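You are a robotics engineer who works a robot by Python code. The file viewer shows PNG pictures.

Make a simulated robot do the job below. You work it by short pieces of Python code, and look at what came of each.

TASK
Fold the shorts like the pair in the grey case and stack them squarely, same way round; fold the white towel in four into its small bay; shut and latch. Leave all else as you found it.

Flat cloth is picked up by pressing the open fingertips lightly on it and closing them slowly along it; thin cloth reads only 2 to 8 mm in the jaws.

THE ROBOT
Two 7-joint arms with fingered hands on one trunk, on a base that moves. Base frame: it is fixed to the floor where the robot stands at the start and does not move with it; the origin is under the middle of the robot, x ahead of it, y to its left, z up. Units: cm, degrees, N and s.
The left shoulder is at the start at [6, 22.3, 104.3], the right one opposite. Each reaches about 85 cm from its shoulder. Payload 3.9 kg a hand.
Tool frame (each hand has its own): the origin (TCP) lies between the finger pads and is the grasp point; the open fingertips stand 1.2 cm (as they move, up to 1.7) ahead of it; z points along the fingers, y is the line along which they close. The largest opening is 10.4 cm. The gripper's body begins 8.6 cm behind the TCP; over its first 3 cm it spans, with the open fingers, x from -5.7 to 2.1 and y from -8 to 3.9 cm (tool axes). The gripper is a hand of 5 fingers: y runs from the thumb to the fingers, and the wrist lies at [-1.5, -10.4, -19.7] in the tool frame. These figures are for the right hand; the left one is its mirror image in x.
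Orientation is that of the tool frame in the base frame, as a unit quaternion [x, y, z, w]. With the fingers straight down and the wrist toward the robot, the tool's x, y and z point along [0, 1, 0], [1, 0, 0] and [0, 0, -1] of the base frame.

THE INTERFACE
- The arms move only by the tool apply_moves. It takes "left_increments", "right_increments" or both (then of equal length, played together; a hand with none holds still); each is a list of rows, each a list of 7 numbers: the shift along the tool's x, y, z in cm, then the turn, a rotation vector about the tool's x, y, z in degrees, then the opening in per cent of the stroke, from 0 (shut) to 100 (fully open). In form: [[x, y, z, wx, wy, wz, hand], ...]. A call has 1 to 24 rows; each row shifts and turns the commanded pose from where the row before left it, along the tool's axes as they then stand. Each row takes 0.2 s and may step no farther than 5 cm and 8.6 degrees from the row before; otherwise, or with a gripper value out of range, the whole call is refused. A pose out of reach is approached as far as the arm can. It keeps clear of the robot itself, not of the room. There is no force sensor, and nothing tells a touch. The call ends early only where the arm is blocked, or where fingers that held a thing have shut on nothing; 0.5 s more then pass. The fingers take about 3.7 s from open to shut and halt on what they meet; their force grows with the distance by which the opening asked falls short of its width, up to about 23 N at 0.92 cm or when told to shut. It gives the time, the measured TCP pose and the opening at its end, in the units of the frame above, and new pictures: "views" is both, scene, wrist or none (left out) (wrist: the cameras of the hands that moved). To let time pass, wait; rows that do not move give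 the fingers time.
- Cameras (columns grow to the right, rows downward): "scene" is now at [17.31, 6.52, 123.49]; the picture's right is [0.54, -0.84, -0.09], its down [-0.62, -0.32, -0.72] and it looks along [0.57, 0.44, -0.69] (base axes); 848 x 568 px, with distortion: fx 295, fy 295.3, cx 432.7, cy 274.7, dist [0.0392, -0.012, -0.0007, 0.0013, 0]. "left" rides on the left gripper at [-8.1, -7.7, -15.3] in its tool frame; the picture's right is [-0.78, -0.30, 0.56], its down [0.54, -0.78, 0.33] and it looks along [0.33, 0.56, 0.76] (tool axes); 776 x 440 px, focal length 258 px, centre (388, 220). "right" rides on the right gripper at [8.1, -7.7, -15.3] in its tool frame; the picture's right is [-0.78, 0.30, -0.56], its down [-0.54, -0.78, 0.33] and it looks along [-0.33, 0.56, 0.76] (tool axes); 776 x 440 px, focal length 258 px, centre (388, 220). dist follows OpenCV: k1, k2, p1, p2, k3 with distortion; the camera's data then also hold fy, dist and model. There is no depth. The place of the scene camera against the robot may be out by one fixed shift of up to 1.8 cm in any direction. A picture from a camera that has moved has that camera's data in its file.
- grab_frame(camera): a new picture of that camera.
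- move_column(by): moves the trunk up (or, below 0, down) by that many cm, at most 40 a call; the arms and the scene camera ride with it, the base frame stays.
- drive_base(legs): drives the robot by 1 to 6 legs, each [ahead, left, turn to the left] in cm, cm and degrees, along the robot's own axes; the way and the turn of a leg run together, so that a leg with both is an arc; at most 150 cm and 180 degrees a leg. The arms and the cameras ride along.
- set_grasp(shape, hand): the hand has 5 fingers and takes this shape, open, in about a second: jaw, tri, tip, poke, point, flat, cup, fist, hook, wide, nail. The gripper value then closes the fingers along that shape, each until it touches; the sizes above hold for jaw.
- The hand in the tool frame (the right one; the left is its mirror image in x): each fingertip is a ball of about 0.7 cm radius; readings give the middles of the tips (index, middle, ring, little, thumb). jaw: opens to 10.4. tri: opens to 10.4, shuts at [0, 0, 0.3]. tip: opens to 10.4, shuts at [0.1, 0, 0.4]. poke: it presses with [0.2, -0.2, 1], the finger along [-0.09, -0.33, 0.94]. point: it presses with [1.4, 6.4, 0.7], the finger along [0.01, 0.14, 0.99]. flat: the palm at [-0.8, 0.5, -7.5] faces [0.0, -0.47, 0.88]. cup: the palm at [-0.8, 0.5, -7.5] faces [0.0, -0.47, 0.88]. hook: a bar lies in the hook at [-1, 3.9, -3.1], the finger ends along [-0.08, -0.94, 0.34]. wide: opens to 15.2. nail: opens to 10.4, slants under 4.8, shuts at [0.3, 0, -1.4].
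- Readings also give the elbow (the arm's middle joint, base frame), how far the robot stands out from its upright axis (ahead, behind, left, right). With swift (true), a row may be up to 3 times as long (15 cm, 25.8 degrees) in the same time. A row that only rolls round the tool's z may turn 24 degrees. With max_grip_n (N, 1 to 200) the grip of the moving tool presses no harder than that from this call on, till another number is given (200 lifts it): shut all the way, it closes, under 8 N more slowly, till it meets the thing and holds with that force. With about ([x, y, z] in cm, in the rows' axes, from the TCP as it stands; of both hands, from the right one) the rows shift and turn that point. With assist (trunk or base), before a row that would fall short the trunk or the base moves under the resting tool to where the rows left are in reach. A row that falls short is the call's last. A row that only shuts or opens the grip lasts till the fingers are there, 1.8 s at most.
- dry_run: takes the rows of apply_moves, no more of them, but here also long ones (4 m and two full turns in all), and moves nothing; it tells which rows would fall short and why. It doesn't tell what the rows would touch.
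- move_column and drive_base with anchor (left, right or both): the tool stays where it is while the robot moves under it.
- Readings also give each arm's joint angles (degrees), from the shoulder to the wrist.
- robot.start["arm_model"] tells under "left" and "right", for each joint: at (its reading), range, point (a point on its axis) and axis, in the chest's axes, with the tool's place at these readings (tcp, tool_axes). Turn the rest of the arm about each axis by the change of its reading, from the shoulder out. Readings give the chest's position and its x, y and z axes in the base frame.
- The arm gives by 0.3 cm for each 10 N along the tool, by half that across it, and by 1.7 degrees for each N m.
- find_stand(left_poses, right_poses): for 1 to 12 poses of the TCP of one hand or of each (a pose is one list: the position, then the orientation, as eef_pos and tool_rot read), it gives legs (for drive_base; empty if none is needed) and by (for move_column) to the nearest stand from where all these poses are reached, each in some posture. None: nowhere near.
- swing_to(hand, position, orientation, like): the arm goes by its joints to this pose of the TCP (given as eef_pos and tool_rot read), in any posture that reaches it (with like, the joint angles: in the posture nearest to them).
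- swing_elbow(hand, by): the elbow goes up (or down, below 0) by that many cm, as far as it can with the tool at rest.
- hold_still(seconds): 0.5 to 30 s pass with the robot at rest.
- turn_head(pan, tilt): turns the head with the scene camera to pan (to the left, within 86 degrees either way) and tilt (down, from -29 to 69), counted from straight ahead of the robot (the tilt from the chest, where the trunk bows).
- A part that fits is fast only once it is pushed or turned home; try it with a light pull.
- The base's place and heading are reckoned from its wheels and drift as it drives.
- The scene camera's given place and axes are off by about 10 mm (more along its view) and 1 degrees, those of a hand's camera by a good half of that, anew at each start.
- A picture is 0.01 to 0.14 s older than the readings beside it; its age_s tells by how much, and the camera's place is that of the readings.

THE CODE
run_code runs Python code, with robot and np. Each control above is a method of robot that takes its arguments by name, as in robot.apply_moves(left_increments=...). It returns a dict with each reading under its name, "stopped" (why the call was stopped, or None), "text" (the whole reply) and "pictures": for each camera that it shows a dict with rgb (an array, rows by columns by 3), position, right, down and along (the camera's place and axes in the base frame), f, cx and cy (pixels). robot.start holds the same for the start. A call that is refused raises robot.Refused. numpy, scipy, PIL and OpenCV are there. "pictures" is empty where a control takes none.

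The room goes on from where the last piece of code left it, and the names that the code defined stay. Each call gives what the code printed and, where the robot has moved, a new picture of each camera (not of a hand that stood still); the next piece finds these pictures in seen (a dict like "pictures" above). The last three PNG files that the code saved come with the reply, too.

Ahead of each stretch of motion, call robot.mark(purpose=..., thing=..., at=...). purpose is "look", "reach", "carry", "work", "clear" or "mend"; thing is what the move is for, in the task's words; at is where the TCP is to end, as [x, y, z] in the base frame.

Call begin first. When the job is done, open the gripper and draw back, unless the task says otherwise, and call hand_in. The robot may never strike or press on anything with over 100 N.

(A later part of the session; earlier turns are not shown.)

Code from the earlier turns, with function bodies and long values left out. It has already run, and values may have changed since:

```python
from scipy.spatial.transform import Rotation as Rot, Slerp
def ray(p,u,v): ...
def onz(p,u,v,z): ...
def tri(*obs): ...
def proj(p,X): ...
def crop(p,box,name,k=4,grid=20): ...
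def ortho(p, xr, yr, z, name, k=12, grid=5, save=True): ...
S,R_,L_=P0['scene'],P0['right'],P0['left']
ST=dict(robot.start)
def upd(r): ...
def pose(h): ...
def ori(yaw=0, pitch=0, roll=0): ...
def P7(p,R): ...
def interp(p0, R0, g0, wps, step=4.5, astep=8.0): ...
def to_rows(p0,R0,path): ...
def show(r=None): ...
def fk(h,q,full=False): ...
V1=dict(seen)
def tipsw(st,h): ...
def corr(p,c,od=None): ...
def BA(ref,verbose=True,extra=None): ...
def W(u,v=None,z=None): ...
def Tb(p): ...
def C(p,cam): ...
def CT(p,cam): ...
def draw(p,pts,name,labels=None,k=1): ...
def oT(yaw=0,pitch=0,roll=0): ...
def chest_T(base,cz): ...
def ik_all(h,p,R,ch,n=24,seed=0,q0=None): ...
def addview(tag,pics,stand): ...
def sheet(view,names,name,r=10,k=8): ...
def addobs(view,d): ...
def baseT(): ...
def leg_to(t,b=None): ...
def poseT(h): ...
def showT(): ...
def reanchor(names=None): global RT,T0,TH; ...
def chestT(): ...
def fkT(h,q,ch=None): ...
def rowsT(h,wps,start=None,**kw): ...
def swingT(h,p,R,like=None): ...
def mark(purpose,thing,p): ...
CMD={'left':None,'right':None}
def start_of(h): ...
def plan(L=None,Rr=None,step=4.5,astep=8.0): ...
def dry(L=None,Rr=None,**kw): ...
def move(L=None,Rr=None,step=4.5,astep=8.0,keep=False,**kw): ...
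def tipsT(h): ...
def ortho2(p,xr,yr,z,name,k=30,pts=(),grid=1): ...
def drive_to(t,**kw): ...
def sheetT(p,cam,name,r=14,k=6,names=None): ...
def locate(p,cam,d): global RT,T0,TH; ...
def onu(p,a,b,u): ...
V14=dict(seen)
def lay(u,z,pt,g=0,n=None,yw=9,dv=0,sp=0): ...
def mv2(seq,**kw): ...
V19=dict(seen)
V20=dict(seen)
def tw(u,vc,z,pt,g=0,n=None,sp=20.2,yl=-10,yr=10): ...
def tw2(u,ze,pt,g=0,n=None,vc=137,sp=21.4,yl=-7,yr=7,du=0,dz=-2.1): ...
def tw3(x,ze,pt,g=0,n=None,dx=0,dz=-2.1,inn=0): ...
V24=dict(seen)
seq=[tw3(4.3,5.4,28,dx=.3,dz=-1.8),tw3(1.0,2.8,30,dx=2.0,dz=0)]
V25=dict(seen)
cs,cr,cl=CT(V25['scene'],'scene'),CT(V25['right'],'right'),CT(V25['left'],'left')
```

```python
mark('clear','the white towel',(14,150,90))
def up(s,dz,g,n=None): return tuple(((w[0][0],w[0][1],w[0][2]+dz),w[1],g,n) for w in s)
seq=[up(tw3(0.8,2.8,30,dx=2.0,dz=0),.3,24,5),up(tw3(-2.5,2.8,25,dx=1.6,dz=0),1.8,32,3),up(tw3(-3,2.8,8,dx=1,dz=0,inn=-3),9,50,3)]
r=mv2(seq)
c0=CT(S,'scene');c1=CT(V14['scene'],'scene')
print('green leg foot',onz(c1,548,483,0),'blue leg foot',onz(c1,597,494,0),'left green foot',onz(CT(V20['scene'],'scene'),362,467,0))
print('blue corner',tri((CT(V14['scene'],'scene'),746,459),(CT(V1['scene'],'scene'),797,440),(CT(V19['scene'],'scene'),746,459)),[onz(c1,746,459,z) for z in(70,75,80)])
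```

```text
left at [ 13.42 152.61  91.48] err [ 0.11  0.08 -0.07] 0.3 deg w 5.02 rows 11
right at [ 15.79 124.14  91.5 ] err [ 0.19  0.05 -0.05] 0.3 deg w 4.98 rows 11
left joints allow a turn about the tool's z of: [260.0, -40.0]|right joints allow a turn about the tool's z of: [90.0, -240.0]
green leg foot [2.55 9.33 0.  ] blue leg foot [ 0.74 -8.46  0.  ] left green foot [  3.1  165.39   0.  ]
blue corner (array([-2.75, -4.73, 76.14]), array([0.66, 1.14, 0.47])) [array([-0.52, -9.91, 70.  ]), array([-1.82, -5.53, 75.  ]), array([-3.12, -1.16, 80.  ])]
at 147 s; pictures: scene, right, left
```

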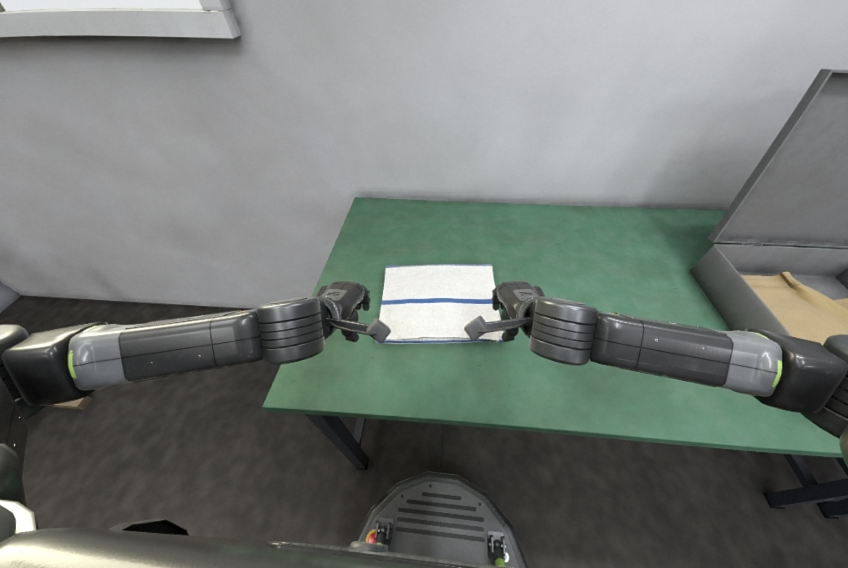

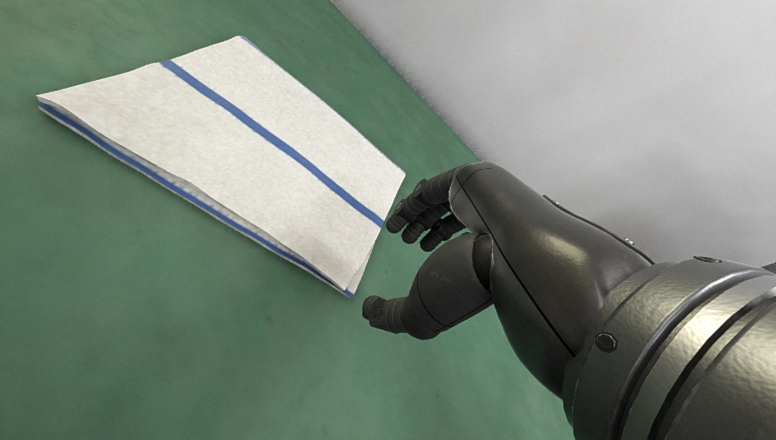

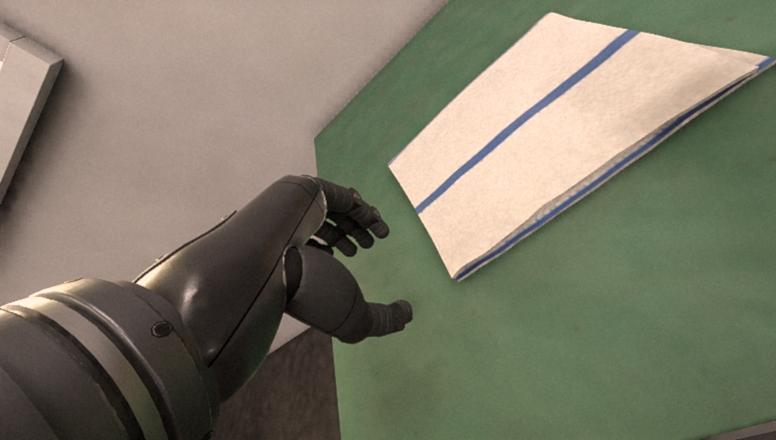

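```python
V26=dict(seen);cs,cr,cl=CT(V26['scene'],'scene'),CT(V26['right'],'right'),CT(V26['left'],'left')
NL=tri((cr,37,97),(cl,452,279));NR=tri((cr,345,291),(cl,760,67));FL=tri((cs,385,267),(cr,241,36),(cl,388,166));FR=tri((cs,493,266),(cr,406,175),(cl,551,13))
print(NL,NR,FL,FR,'lower',tri((cr,39,107),(cl,456,281)),onz(cr,352,298,80.2),sep='\n')
ortho(cs,(8,48),(110,160),81.0,'a.png',k=18)
SK=4.5
for cz in(123.5,114):
  for nm,b,ul,ur,v,z,pt,yw in[('grasp',(-25.7,133.7,-.7),36.8,19.5,137,81.4,0,SK),('lift',(-25.7,133.7,-.7),35,17.7,134,107,0,0),('touch',(-27,22,0),35,17.7,14.5,95,0,0),('end',(-27,22,0),35,17.7,27,85,20,0)]:
    ch=chest_T(b,cz)
    for h,t,q0 in(('left',((ul,v,z),oT(-90+yw,pt,12)),[80,25,-45,50,72,-70,-70]),('right',((ur,v,z),oT(90+yw,-pt)),[80,30,-60,105,100,-70,-30])):
        s=ik_all(h,*t,ch,n=4,q0=q0);print(cz,nm,h,len(s),[(np.round(q).astype(int).tolist(),np.round(P[3]).astype(int).tolist()) for q,P in s[:1]])
```

```text
(array([ 15.17, 151.17,  81.05]), array([0.02, 0.02]))
(array([ 17.39, 122.83,  81.27]), array([0., 0.]))
(array([ 38.11, 153.  ,  81.15]), array([0.04, 0.05, 0.02]))
(array([ 40.72, 122.99,  81.47]), array([0.24, 0.18, 0.06]))
lower
(array([ 15.06, 151.09,  80.23]), array([0.05, 0.05]))
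[ 17.79 121.38  80.2 ]
123.5 grasp left 4 [([62, 1, -49, 23, 79, -57, -87], [5, 155, 109])]
123.5 grasp right 4 [([57, 16, -77, 70, 88, -57, -53], [2, 104, 106])]
123.5 lift left 4 [([76, 9, -48, 54, 78, -81, -57], [8, 159, 117])]
123.5 lift right 4 [([79, 26, -68, 94, 96, -74, -26], [5, 98, 118])]
123.5 touch left 4 [([73, -8, -52, 29, 75, -66, -71], [5, 38, 115])]
123.5 touch right 4 [([64, 37, -69, 93, 94, -67, -42], [-1, -18, 112])]
123.5 end left 0 []
123.5 end right 4 [([68, 7, -87, 71, 77, -68, -28], [5, -2, 111])]
114 grasp left 4 [([65, 13, -50, 57, 73, -67, -62], [7, 162, 99])]
114 grasp right 4 [([68, 21, -74, 87, 86, -64, -38], [6, 101, 100])]
114 lift left 4 [([89, 9, -46, 59, 80, -89, -49], [11, 160, 112])]
114 lift right 4 [([93, 25, -62, 96, 102, -82, -18], [8, 99, 113])]
114 touch left 4 [([81, -1, -51, 49, 74, -75, -54], [9, 42, 107])]
114 touch right 4 [([77, 39, -64, 102, 98, -75, -32], [2, -20, 106])]
114 end left 4 [([62, 15, -38, 53, 93, -72, -83], [4, 52, 98])]
114 end right 4 [([81, 11, -83, 85, 81, -77, -18], [8, -4, 106])]
at 147 s; pictures: a.png
```

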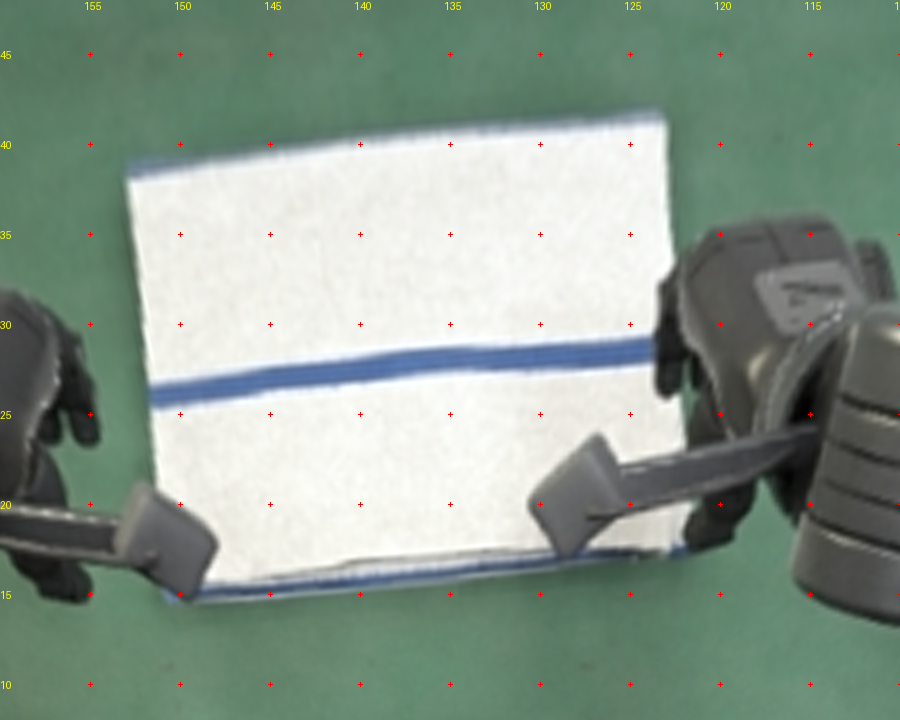

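```python
OL4,OR4=oT(-86,0,12),oT(94)
mark('reach','the white towel (centre line)',(36.8,137.8,81.4))
Lw=[((36.6,137.9,95),OL4,58)];Rw=[((19.7,136.8,95),OR4,58)]
dry(Lw,Rw)
st,paths=plan(Lw,Rw)
print(min(np.linalg.norm((a[0]+a[1].apply([-8.1,-7.7,-15.3]))-(b[0]+b[1].apply(x))) for a,b in zip(paths['left'],paths['right']) for x in([8.1,-7.7,-15.3],[0,5,-7],[-4,5,-7])))
r=move(Lw,Rw,keep=True)
r=upd(robot.move_column(by=-10));CMD['left']=CMD['right']=None;showT()
```

```text
11 rows: every row is in reach
7.047612374758239
left at [ 36.7  137.95  94.97] err [ 0.1   0.05 -0.03] 0.3 deg w 6.01 rows 11
right at [ 19.77 136.88  94.96] err [ 0.07  0.08 -0.04] 0.2 deg w 5.91 rows 11
left joints allow a turn about the tool's z of: [20.0, -90.0]|right joints allow a turn about the tool's z of: [190.0, -90.0]
left [ 36.68 137.97  85.08] y [ 0.07 -1.    0.  ] z [ 0.21  0.01 -0.98] w 6.01 q [ 66  13 -45  59  72 -74 -61] el [  6.62 161.79  99.2 ]
right [ 19.84 136.81  84.99] y [-0.07  1.    0.  ] z [ 0.  0. -1.] w 5.91 q [ 64  18 -61  89  81 -75 -36] el [  4.66 102.41  97.9 ]
base [-25.7  133.67  -0.72] chest z 113.43 t 151.6
at 152 s; pictures: scene, right, left
```

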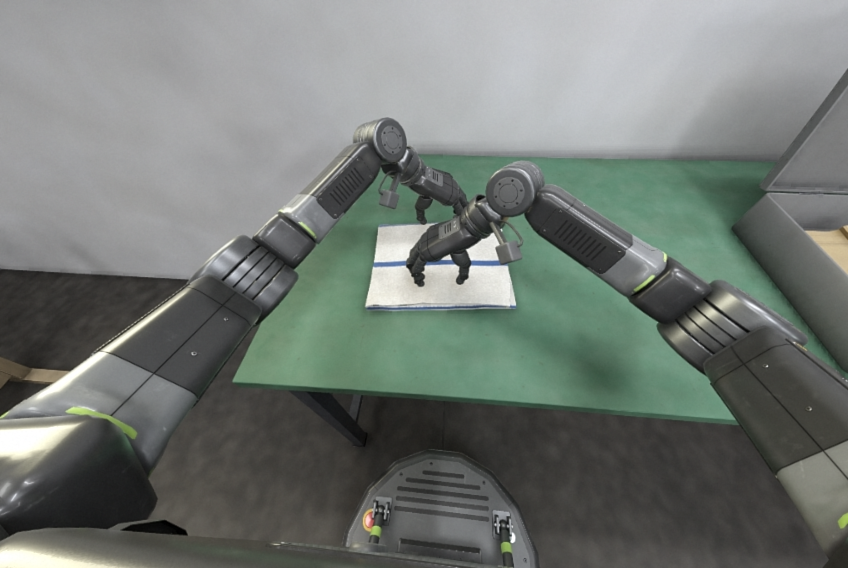

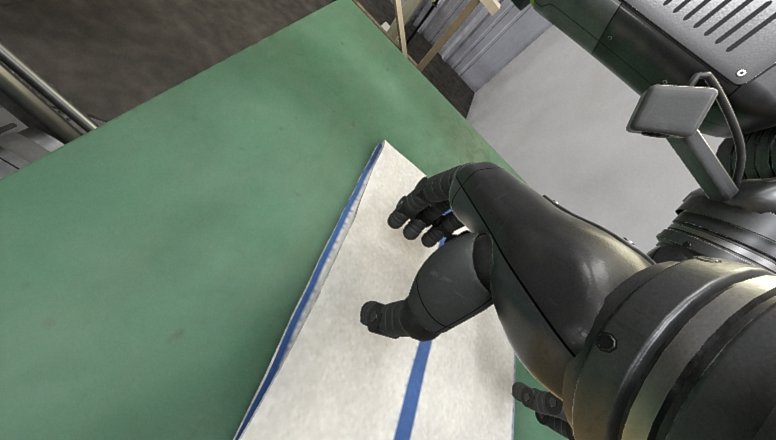

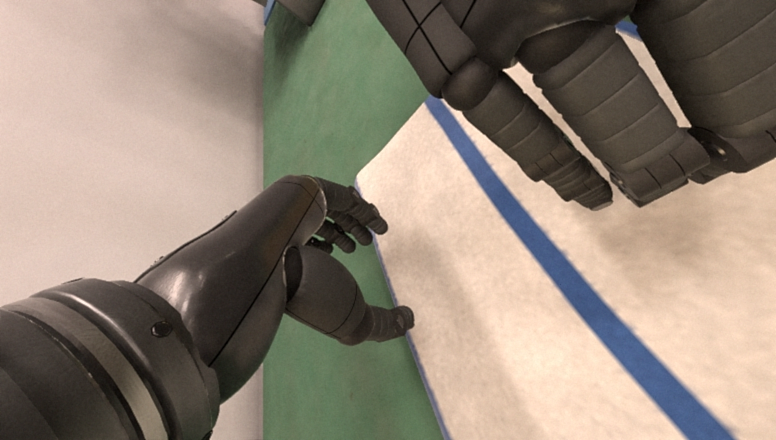

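```python
a,b=(36.7,137.8,81.35),(19.8,136.7,81.3)
r=move([(a,OL4,58,4)],[(b,OR4,58,4)],keep=True);print(tipsT('left')[:,2]-.7,tipsT('right')[:,2]-.7)
el,er=poseT('left')[0][2]-a[2],poseT('right')[0][2]-b[2]
if min(el,er)>0.12:
    mark('work','fold the white towel in four',(35,134,107))
    r=move([(a,OL4,0,15),(a,OL4,0,3)],[(b,OR4,0,15),(b,OR4,0,3)],keep=True)
```

```text
left at [ 36.73 137.72  81.69] err [ 0.03 -0.08  0.34] 0.5 deg w 6.01 rows 4
right at [ 19.82 136.74  81.63] err [0.02 0.04 0.33] 0.3 deg w 5.97 rows 4
left joints allow a turn about the tool's z of: [30.0, -90.0]|right joints allow a turn about the tool's z of: [120.0, -90.0]
[80.47 80.89 81.52 83.1  80.72] [80.57 80.58 80.9  82.17 80.63]
left at [ 36.7  137.56  81.76] err [ 0.   -0.24  0.41] 0.5 deg w 1.49 rows 18
right at [ 19.9  136.79  81.65] err [0.1  0.09 0.35] 0.4 deg w 1.16 rows 18
left joints allow a turn about the tool's z of: [30.0, -90.0]|right joints allow a turn about the tool's z of: [120.0, -90.0]
at 158 s; pictures: scene, right, left
```

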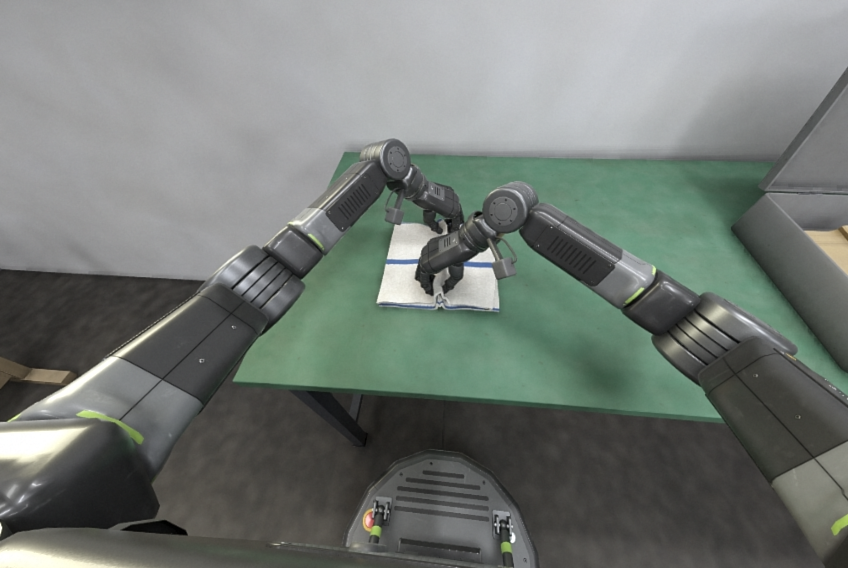

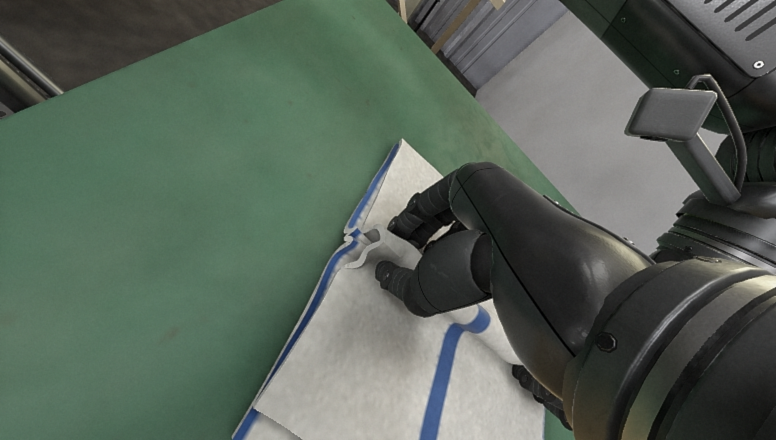

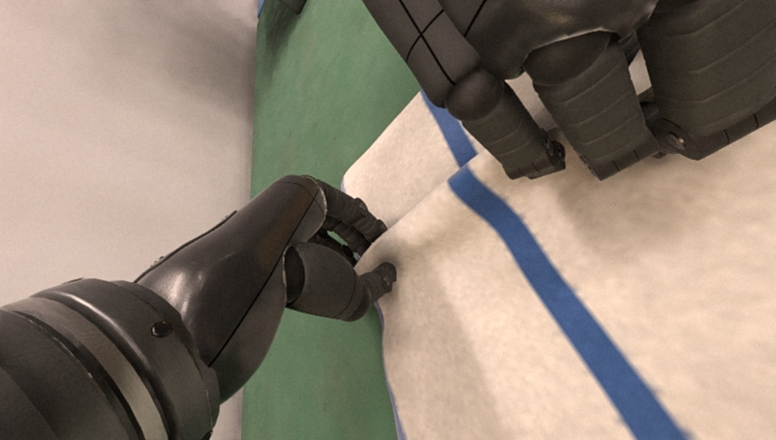

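```python
V27=dict(seen);crop(V27['right'],(220,120,460,440),'a.png',3)
def t4(v,z,tilt=0,g=0,n=None,uf=34.8,roll=12):
    Rx=Rot.from_euler('x',-tilt,degrees=True)   # + : fingertips toward -v
    return ((uf,v,z),Rx*oT(-90,0,roll),g,n),((uf-16.9,v,z),Rx*oT(90),g,n)
print(t4(0,0,20)[1][1].apply([0,0,1]))
r=move([((36.7,137.8,90),OL4,0)],[((19.8,136.7,90),OR4,0)],step=1.5,keep=True)
if min(ST['left_grip_width'],ST['right_grip_width'])>0.45:
    r=mv2([t4(134,107)],step=2.3);showT()
```

```text
[-0.   -0.34 -0.94]
left at [ 36.66 137.76  89.9 ] err [-0.04 -0.04 -0.1 ] 0.2 deg w 1.25 rows 6
right at [ 19.85 136.68  89.88] err [ 0.05 -0.02 -0.12] 0.4 deg w 0.89 rows 6
left joints allow a turn about the tool's z of: [30.0, -90.0]|right joints allow a turn about the tool's z of: [190.0, -90.0]
left at [ 34.76 133.84 106.9 ] err [-0.04 -0.16 -0.1 ] 0.5 deg w 1.25 rows 8
right at [ 17.92 134.   106.9 ] err [ 0.02 -0.   -0.1 ] 0.3 deg w 0.86 rows 8
left joints allow a turn about the tool's z of: [30.0, -90.0]|right joints allow a turn about the tool's z of: [210.0, -90.0]
left [ 34.76 133.84 106.9 ] y [ 0.01 -1.   -0.01] z [ 0.21  0.01 -0.98] w 1.25 q [ 87   7 -41  57  75 -92 -50] el [ 10.12 158.16 110.8 ]
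right [ 17.92 134.   106.9 ] y [ 0.  1. -0.] z [ 0. -0. -1.] w 0.86 q [ 84  19 -50  94  94 -92 -18] el [  8.21 101.79 109.  ]
base [-25.7  133.66  -0.72] chest z 113.47 t 161.5
at 162 s; pictures: scene, right, left, a.png
```

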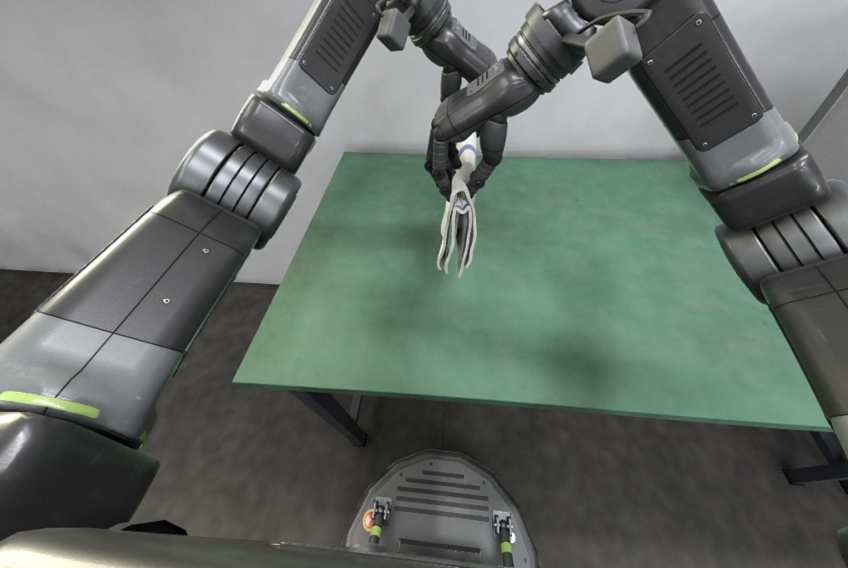

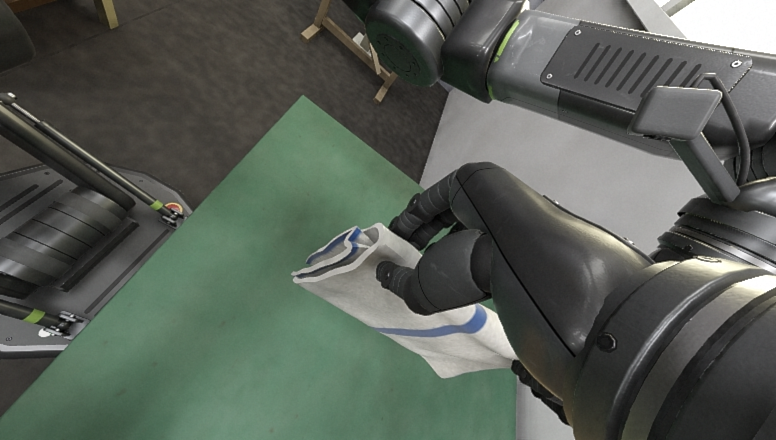

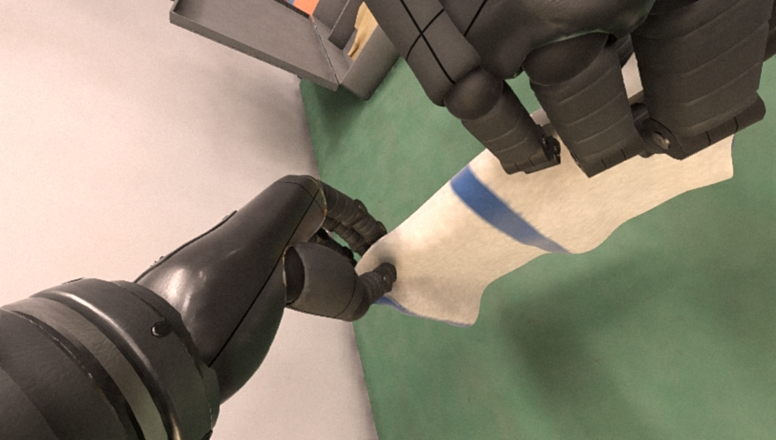

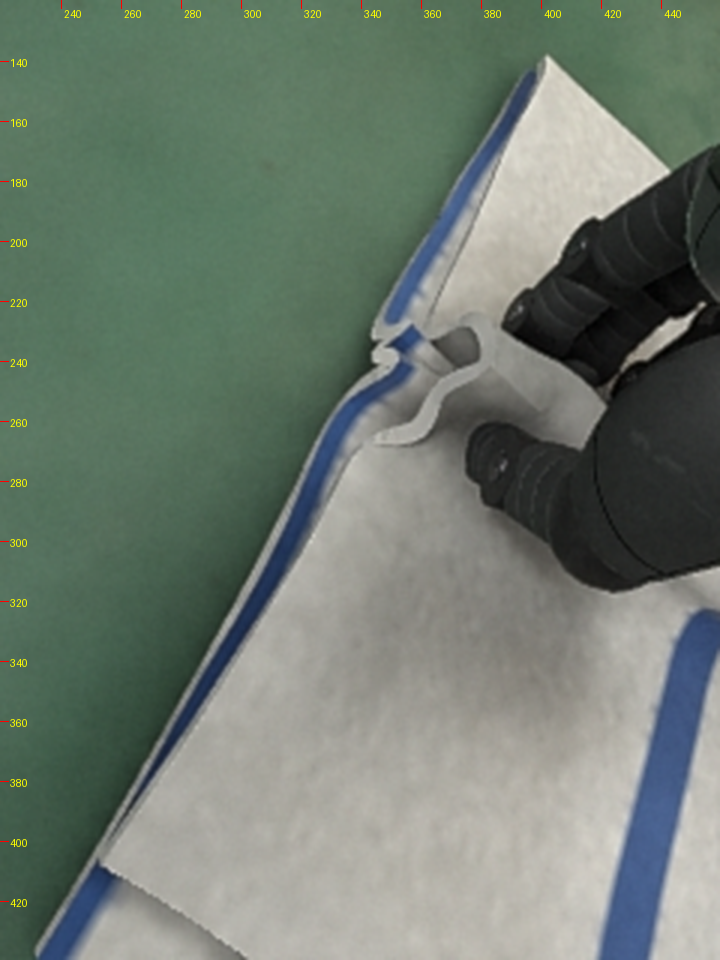

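```python
V28=dict(seen);cs,cr,cl=CT(V28['scene'],'scene'),CT(V28['right'],'right'),CT(V28['left'],'left')
print('near-right ply',tri((cs,461,276),(cr,292,276)),'near-left ply',tri((cs,438,266),(cl,732,178)))
zb=min(tri((cs,461,276),(cr,292,276))[0][2],tri((cs,438,266),(cl,732,178))[0][2]);print(zb)
crop(V28['scene'],(410,120,520,290),'a.png',6)
if zb>92:
    mark('carry','the folded white towel',(18,22,107))
    r=drive_to((-27,23,0));sheetT(r['pictures']['scene'],'scene','b.png')
```

```text
near-right ply (array([ 14.  , 133.18,  94.19]), array([0.22, 0.22])) near-left ply (array([ 15.24, 136.84,  94.58]), array([0.16, 0.16]))
94.18752200874377
left [ 33.88  24.52 106.84] y [ 0.03 -1.   -0.01] z [ 0.21  0.01 -0.98] w 1.25 q [ 87   7 -41  58  75 -92 -50] el [  8.78  48.46 110.7 ]
right [ 17.03  24.36 106.86] y [-0.02  1.   -0.  ] z [ 0. -0. -1.] w 0.86 q [ 84  19 -50  94  94 -92 -18] el [  7.86  -7.92 109.  ]
base [-26.8   23.4    0.68] chest z 113.46 t 167.9
at 168 s; pictures: scene, right, left, a.png, b.png
```

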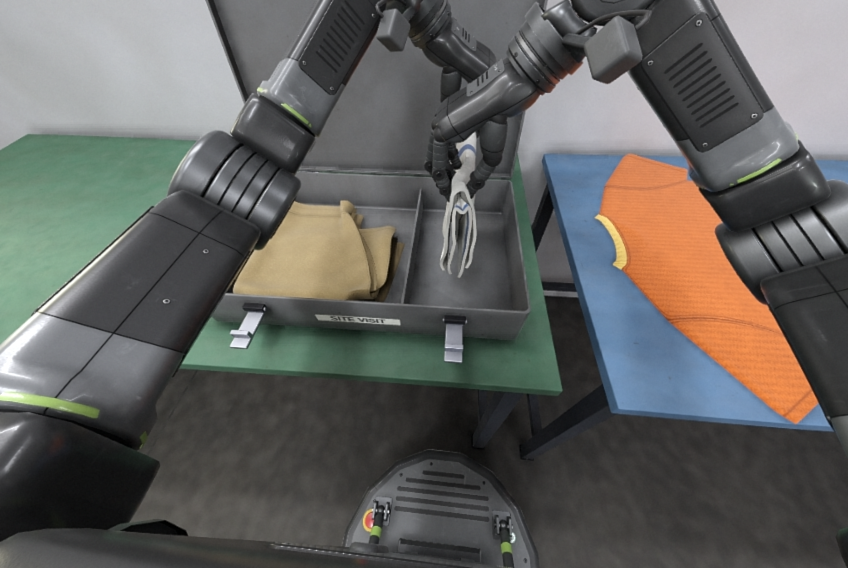

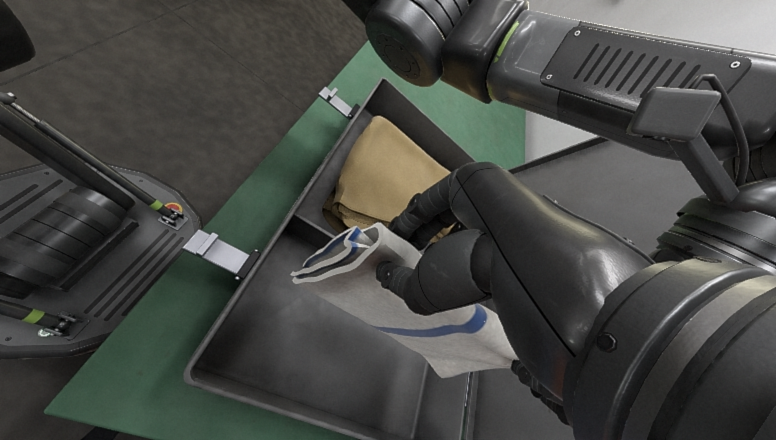

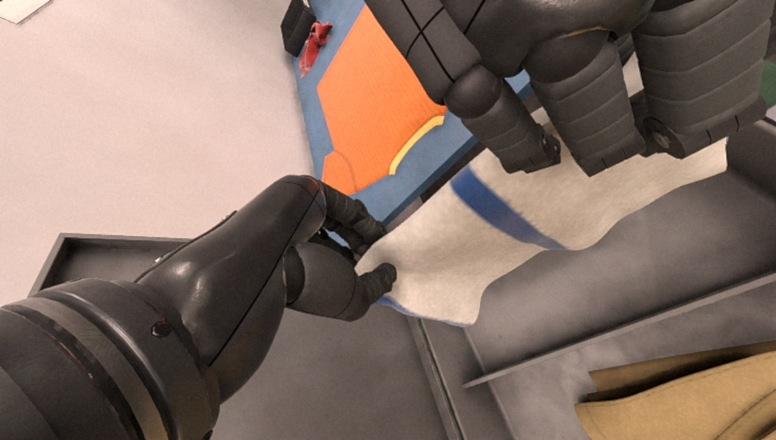

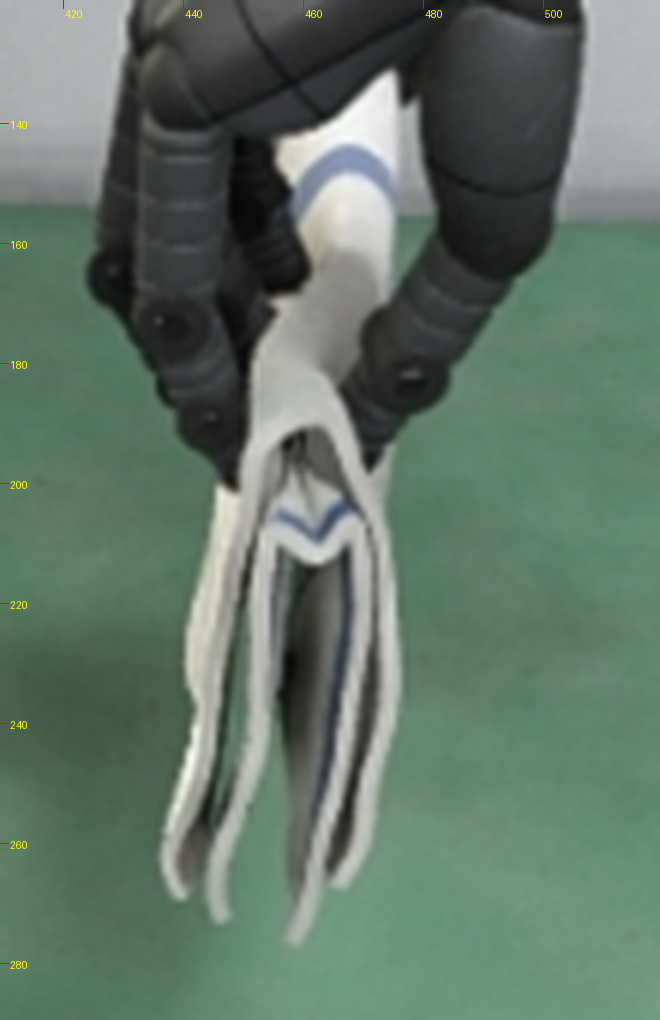

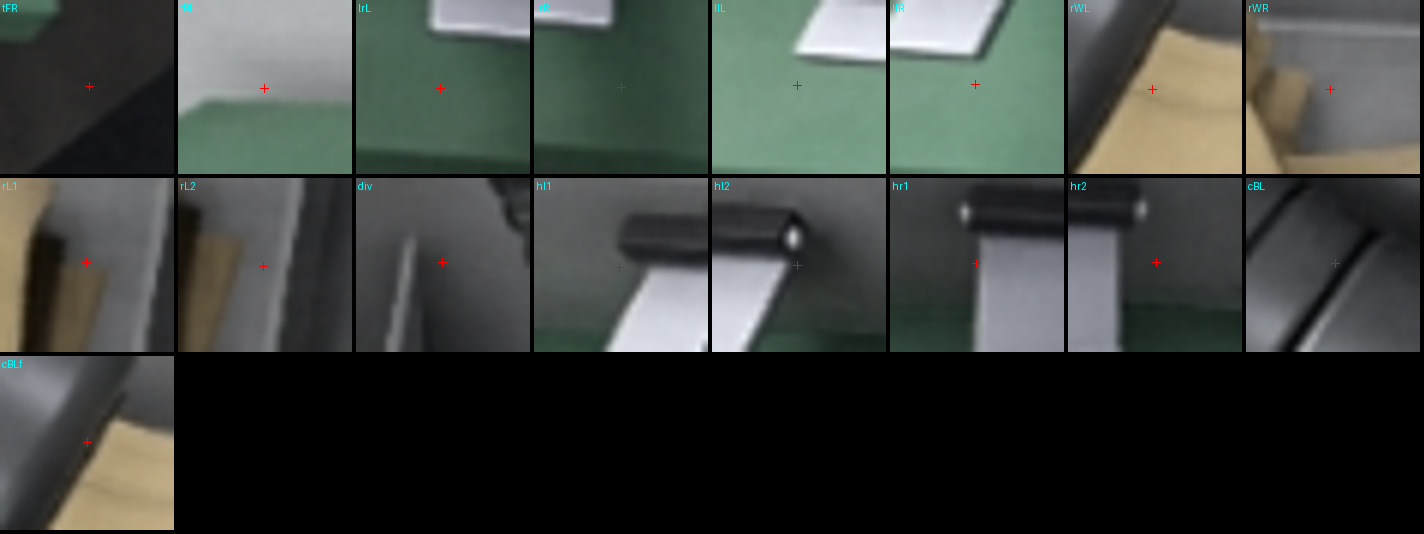

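```python
V29=dict(seen)
locate(V29['scene'],'scene',dict(tFR=(-5,-12.7),tBL=(-10,2.2),lrL=(-1.5,-9.5),lrR=(-1.5,-10.3),llL=(-.2,-5.3),llR=(.5,-4.7),rWR=(-3.2,-2.8),rL2=(-3.5,-4.5),div=(-5,-4.3),hl2=(-.7,-4.5),hr1=(-1.8,-8.5),hr2=(-2.5,-8.8)))
showT();cs,cr,cl=CT(V29['scene'],'scene'),CT(V29['right'],'right'),CT(V29['left'],'left')
ortho(cs,(-2,50),(2,75),90,'a.png',k=16);ortho(cr,(-2,50),(2,75),90,'b.png',k=16)
print('rim FR',tri((cs,528,313),(cr,185,379)),'div front',tri((cs,404,301),(cr,294,217)))
```

```text
shift [0.93 0.83 1.26] rms 0.6279936088629494
left [ 32.36  23.47 106.84] y [ 0.   -1.   -0.01] z [ 0.21  0.01 -0.98] w 1.25 q [ 87   7 -41  58  75 -92 -50] el [  7.79  47.95 110.7 ]
right [ 15.52  23.68 106.86] y [ 0.  1. -0.] z [ 0. -0. -1.] w 0.86 q [ 84  19 -50  94  94 -92 -18] el [  5.64  -8.39 109.  ]
base [-28.32  23.68  -0.58] chest z 113.46 t 167.9
rim FR (array([ 8.51, 11.89, 89.38]), array([0.14, 0.14])) div front (array([ 8.86, 31.52, 89.68]), array([0.31, 0.31]))
at 168 s; pictures: a.png, b.png
```

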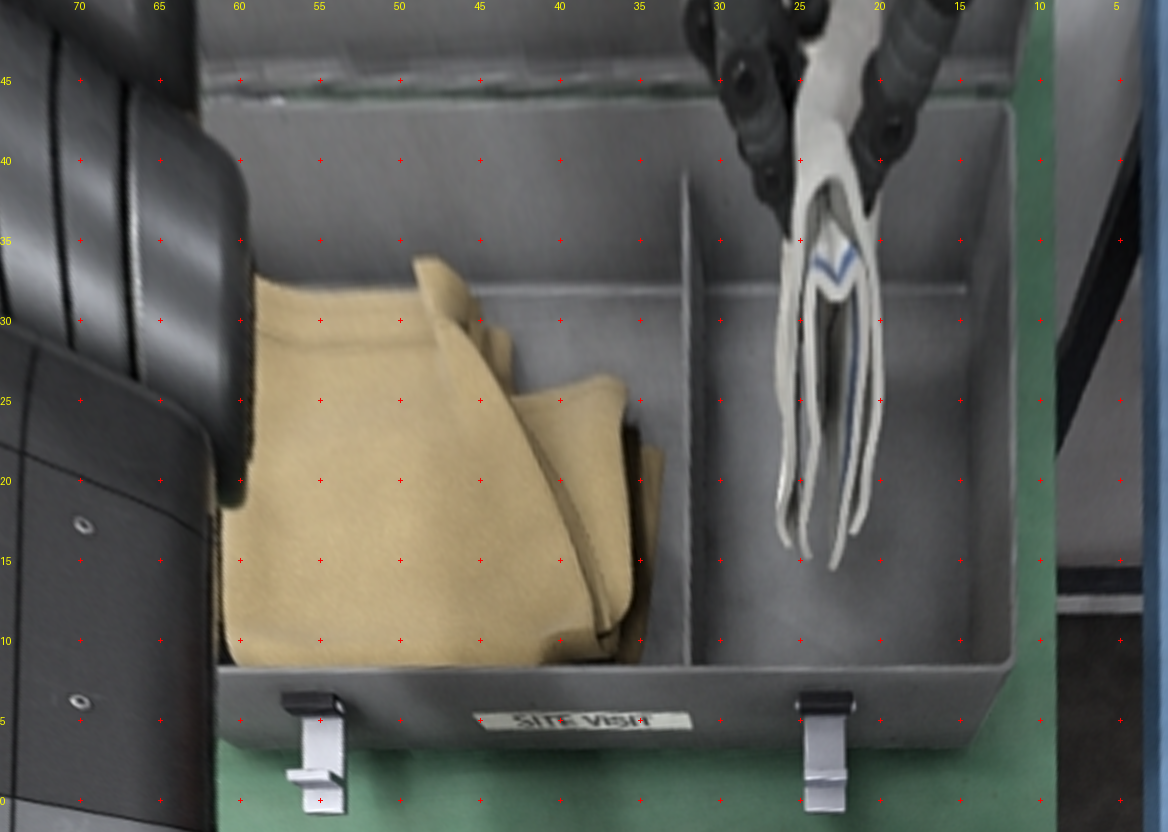

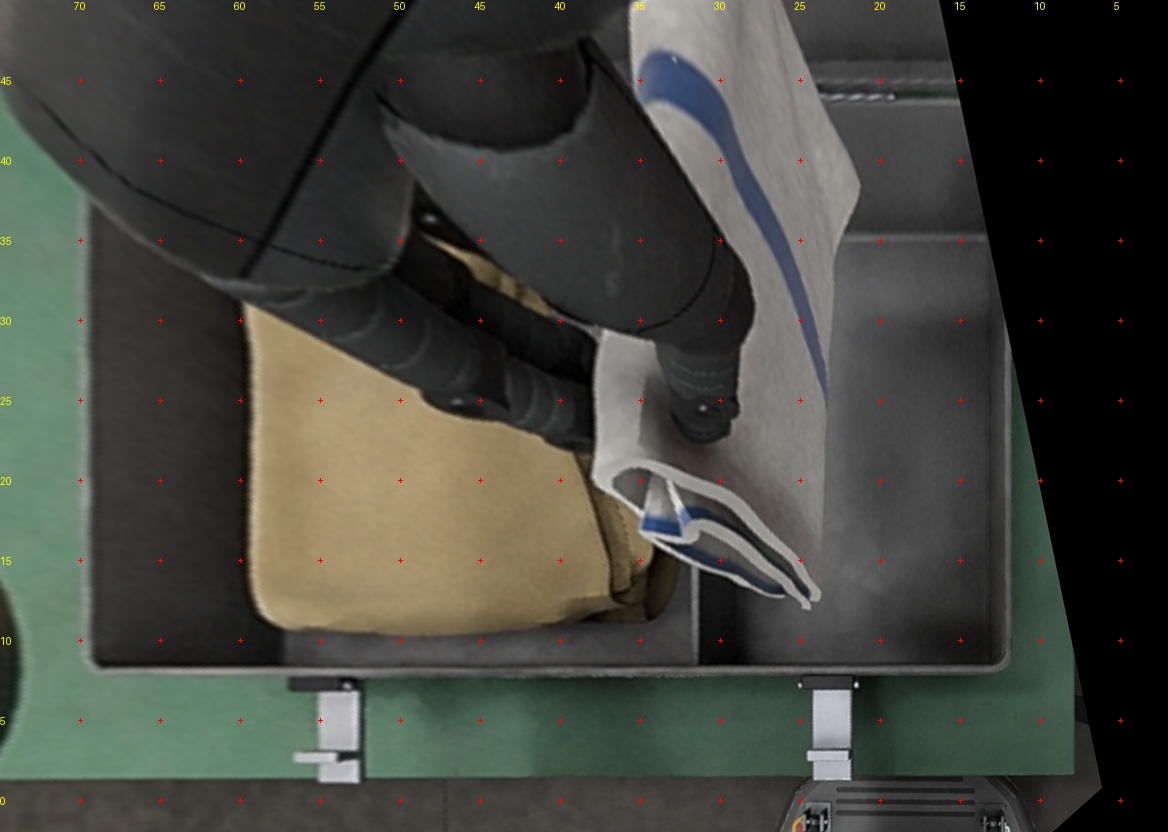

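```python
UF=34
seq=[t4(18,101,12,uf=UF),t4(14.8,95.5,18,uf=UF),t4(15.0,93.5,18,uf=UF,n=2),t4(18.2,92.5,18,uf=UF),t4(21.5,89,15,uf=UF)]
full=seq+[t4(26,84.3,10,uf=UF)]
dry([s[0] for s in full],[s[1] for s in full])
mark('carry','the folded white towel',(17.1,26,84.3))
r=mv2(seq[:2],step=1.8,astep=4)
```

```text
11 rows: every row is in reach
left at [33.95 14.78 95.55] err [-0.05 -0.02  0.05] 0.2 deg w 1.25 rows 9
right at [17.15 14.85 95.44] err [ 0.05  0.05 -0.06] 0.3 deg w 0.56 rows 9
left joints allow a turn about the tool's z of: [20.0, -90.0]|right joints allow a turn about the tool's z of: [190.0, -90.0]
at 172 s; pictures: scene, right, left
```

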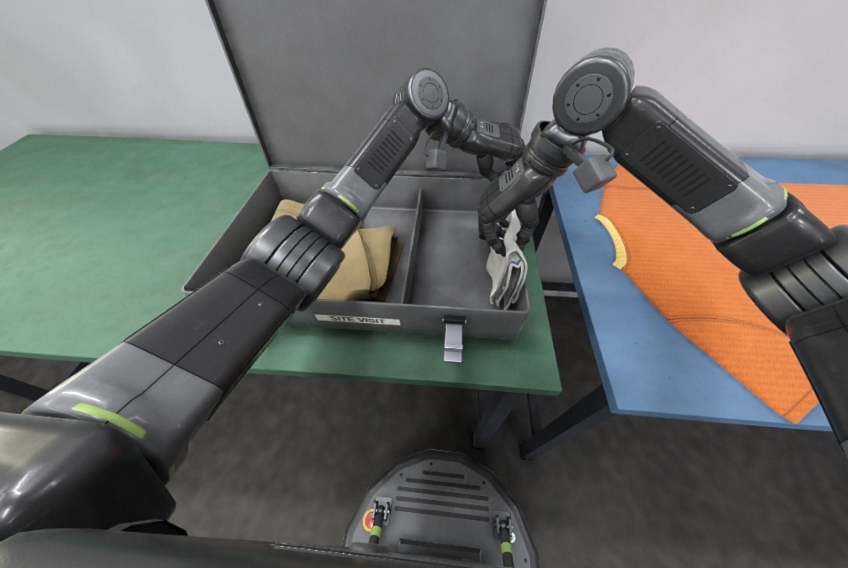

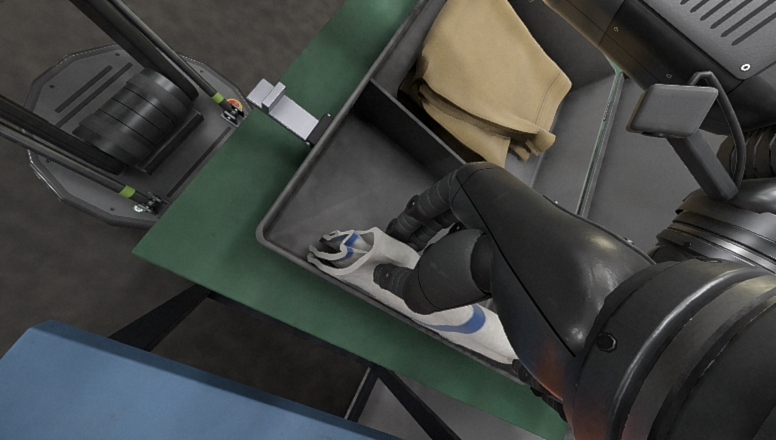

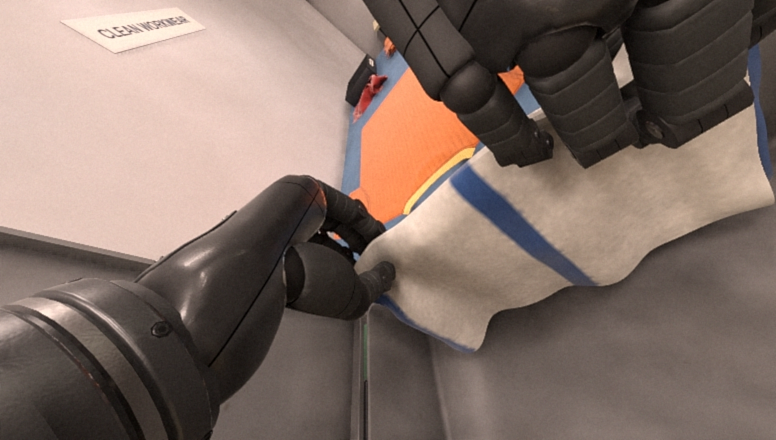

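```python
seq=[t4(14.8,93.4,18,uf=UF,n=2),t4(18.6,92.6,18,uf=UF),t4(22.2,88.8,15,uf=UF)]
r=mv2(seq,step=1.2,astep=4)
```

```text
left at [33.96 22.32 88.76] err [-0.04  0.12 -0.04] 0.2 deg w 1.22 rows 11
right at [17.17 22.39 88.74] err [ 0.07  0.19 -0.06] 0.3 deg w 0.53 rows 11
left joints allow a turn about the tool's z of: [30.0, -90.0]|right joints allow a turn about the tool's z of: [180.0, -90.0]
at 176 s; pictures: scene, right, left
```

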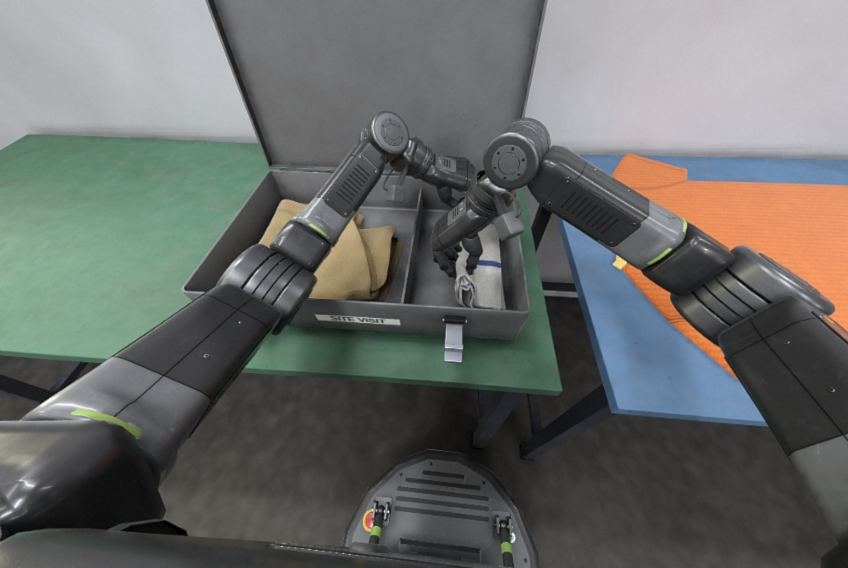

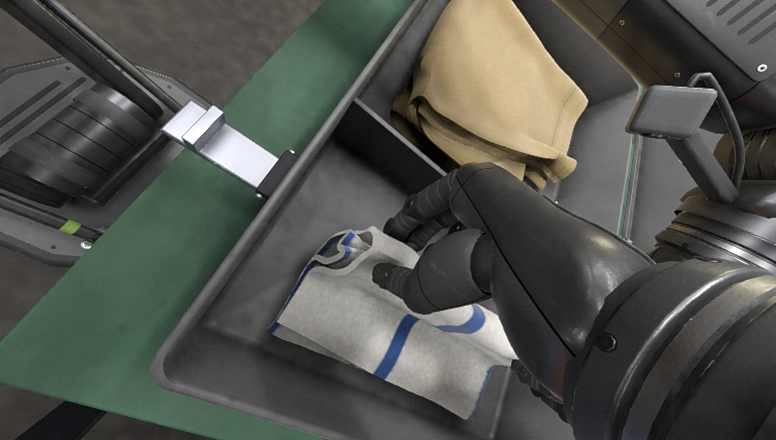

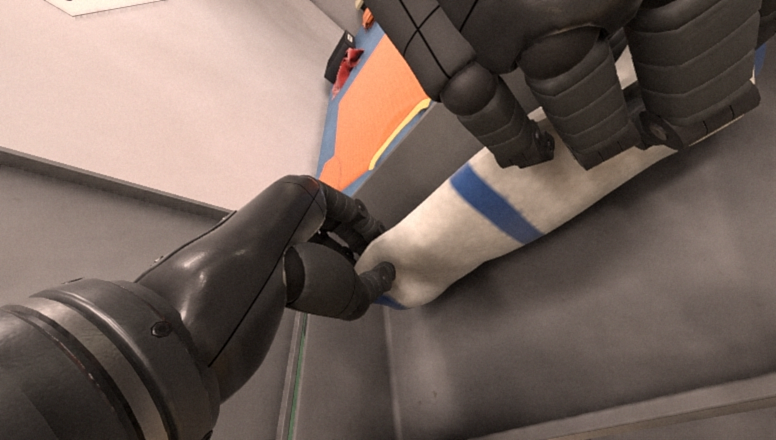

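```python
V30=dict(seen);cs,cr,cl=CT(V30['scene'],'scene'),CT(V30['right'],'right'),CT(V30['left'],'left')
crop(V30['right'],(250,200,530,440),'a.png',5);crop(V30['scene'],(425,210,535,320),'b.png',8)
print(onz(cr,270,333,81.6),onz(cr,468,420,82),onz(cr,378,377,82))
```

```text
[13.51 13.84 81.6 ] [37.23 13.71 82.  ] [24.38 14.08 82.  ]
at 176 s; pictures: a.png, b.png
```

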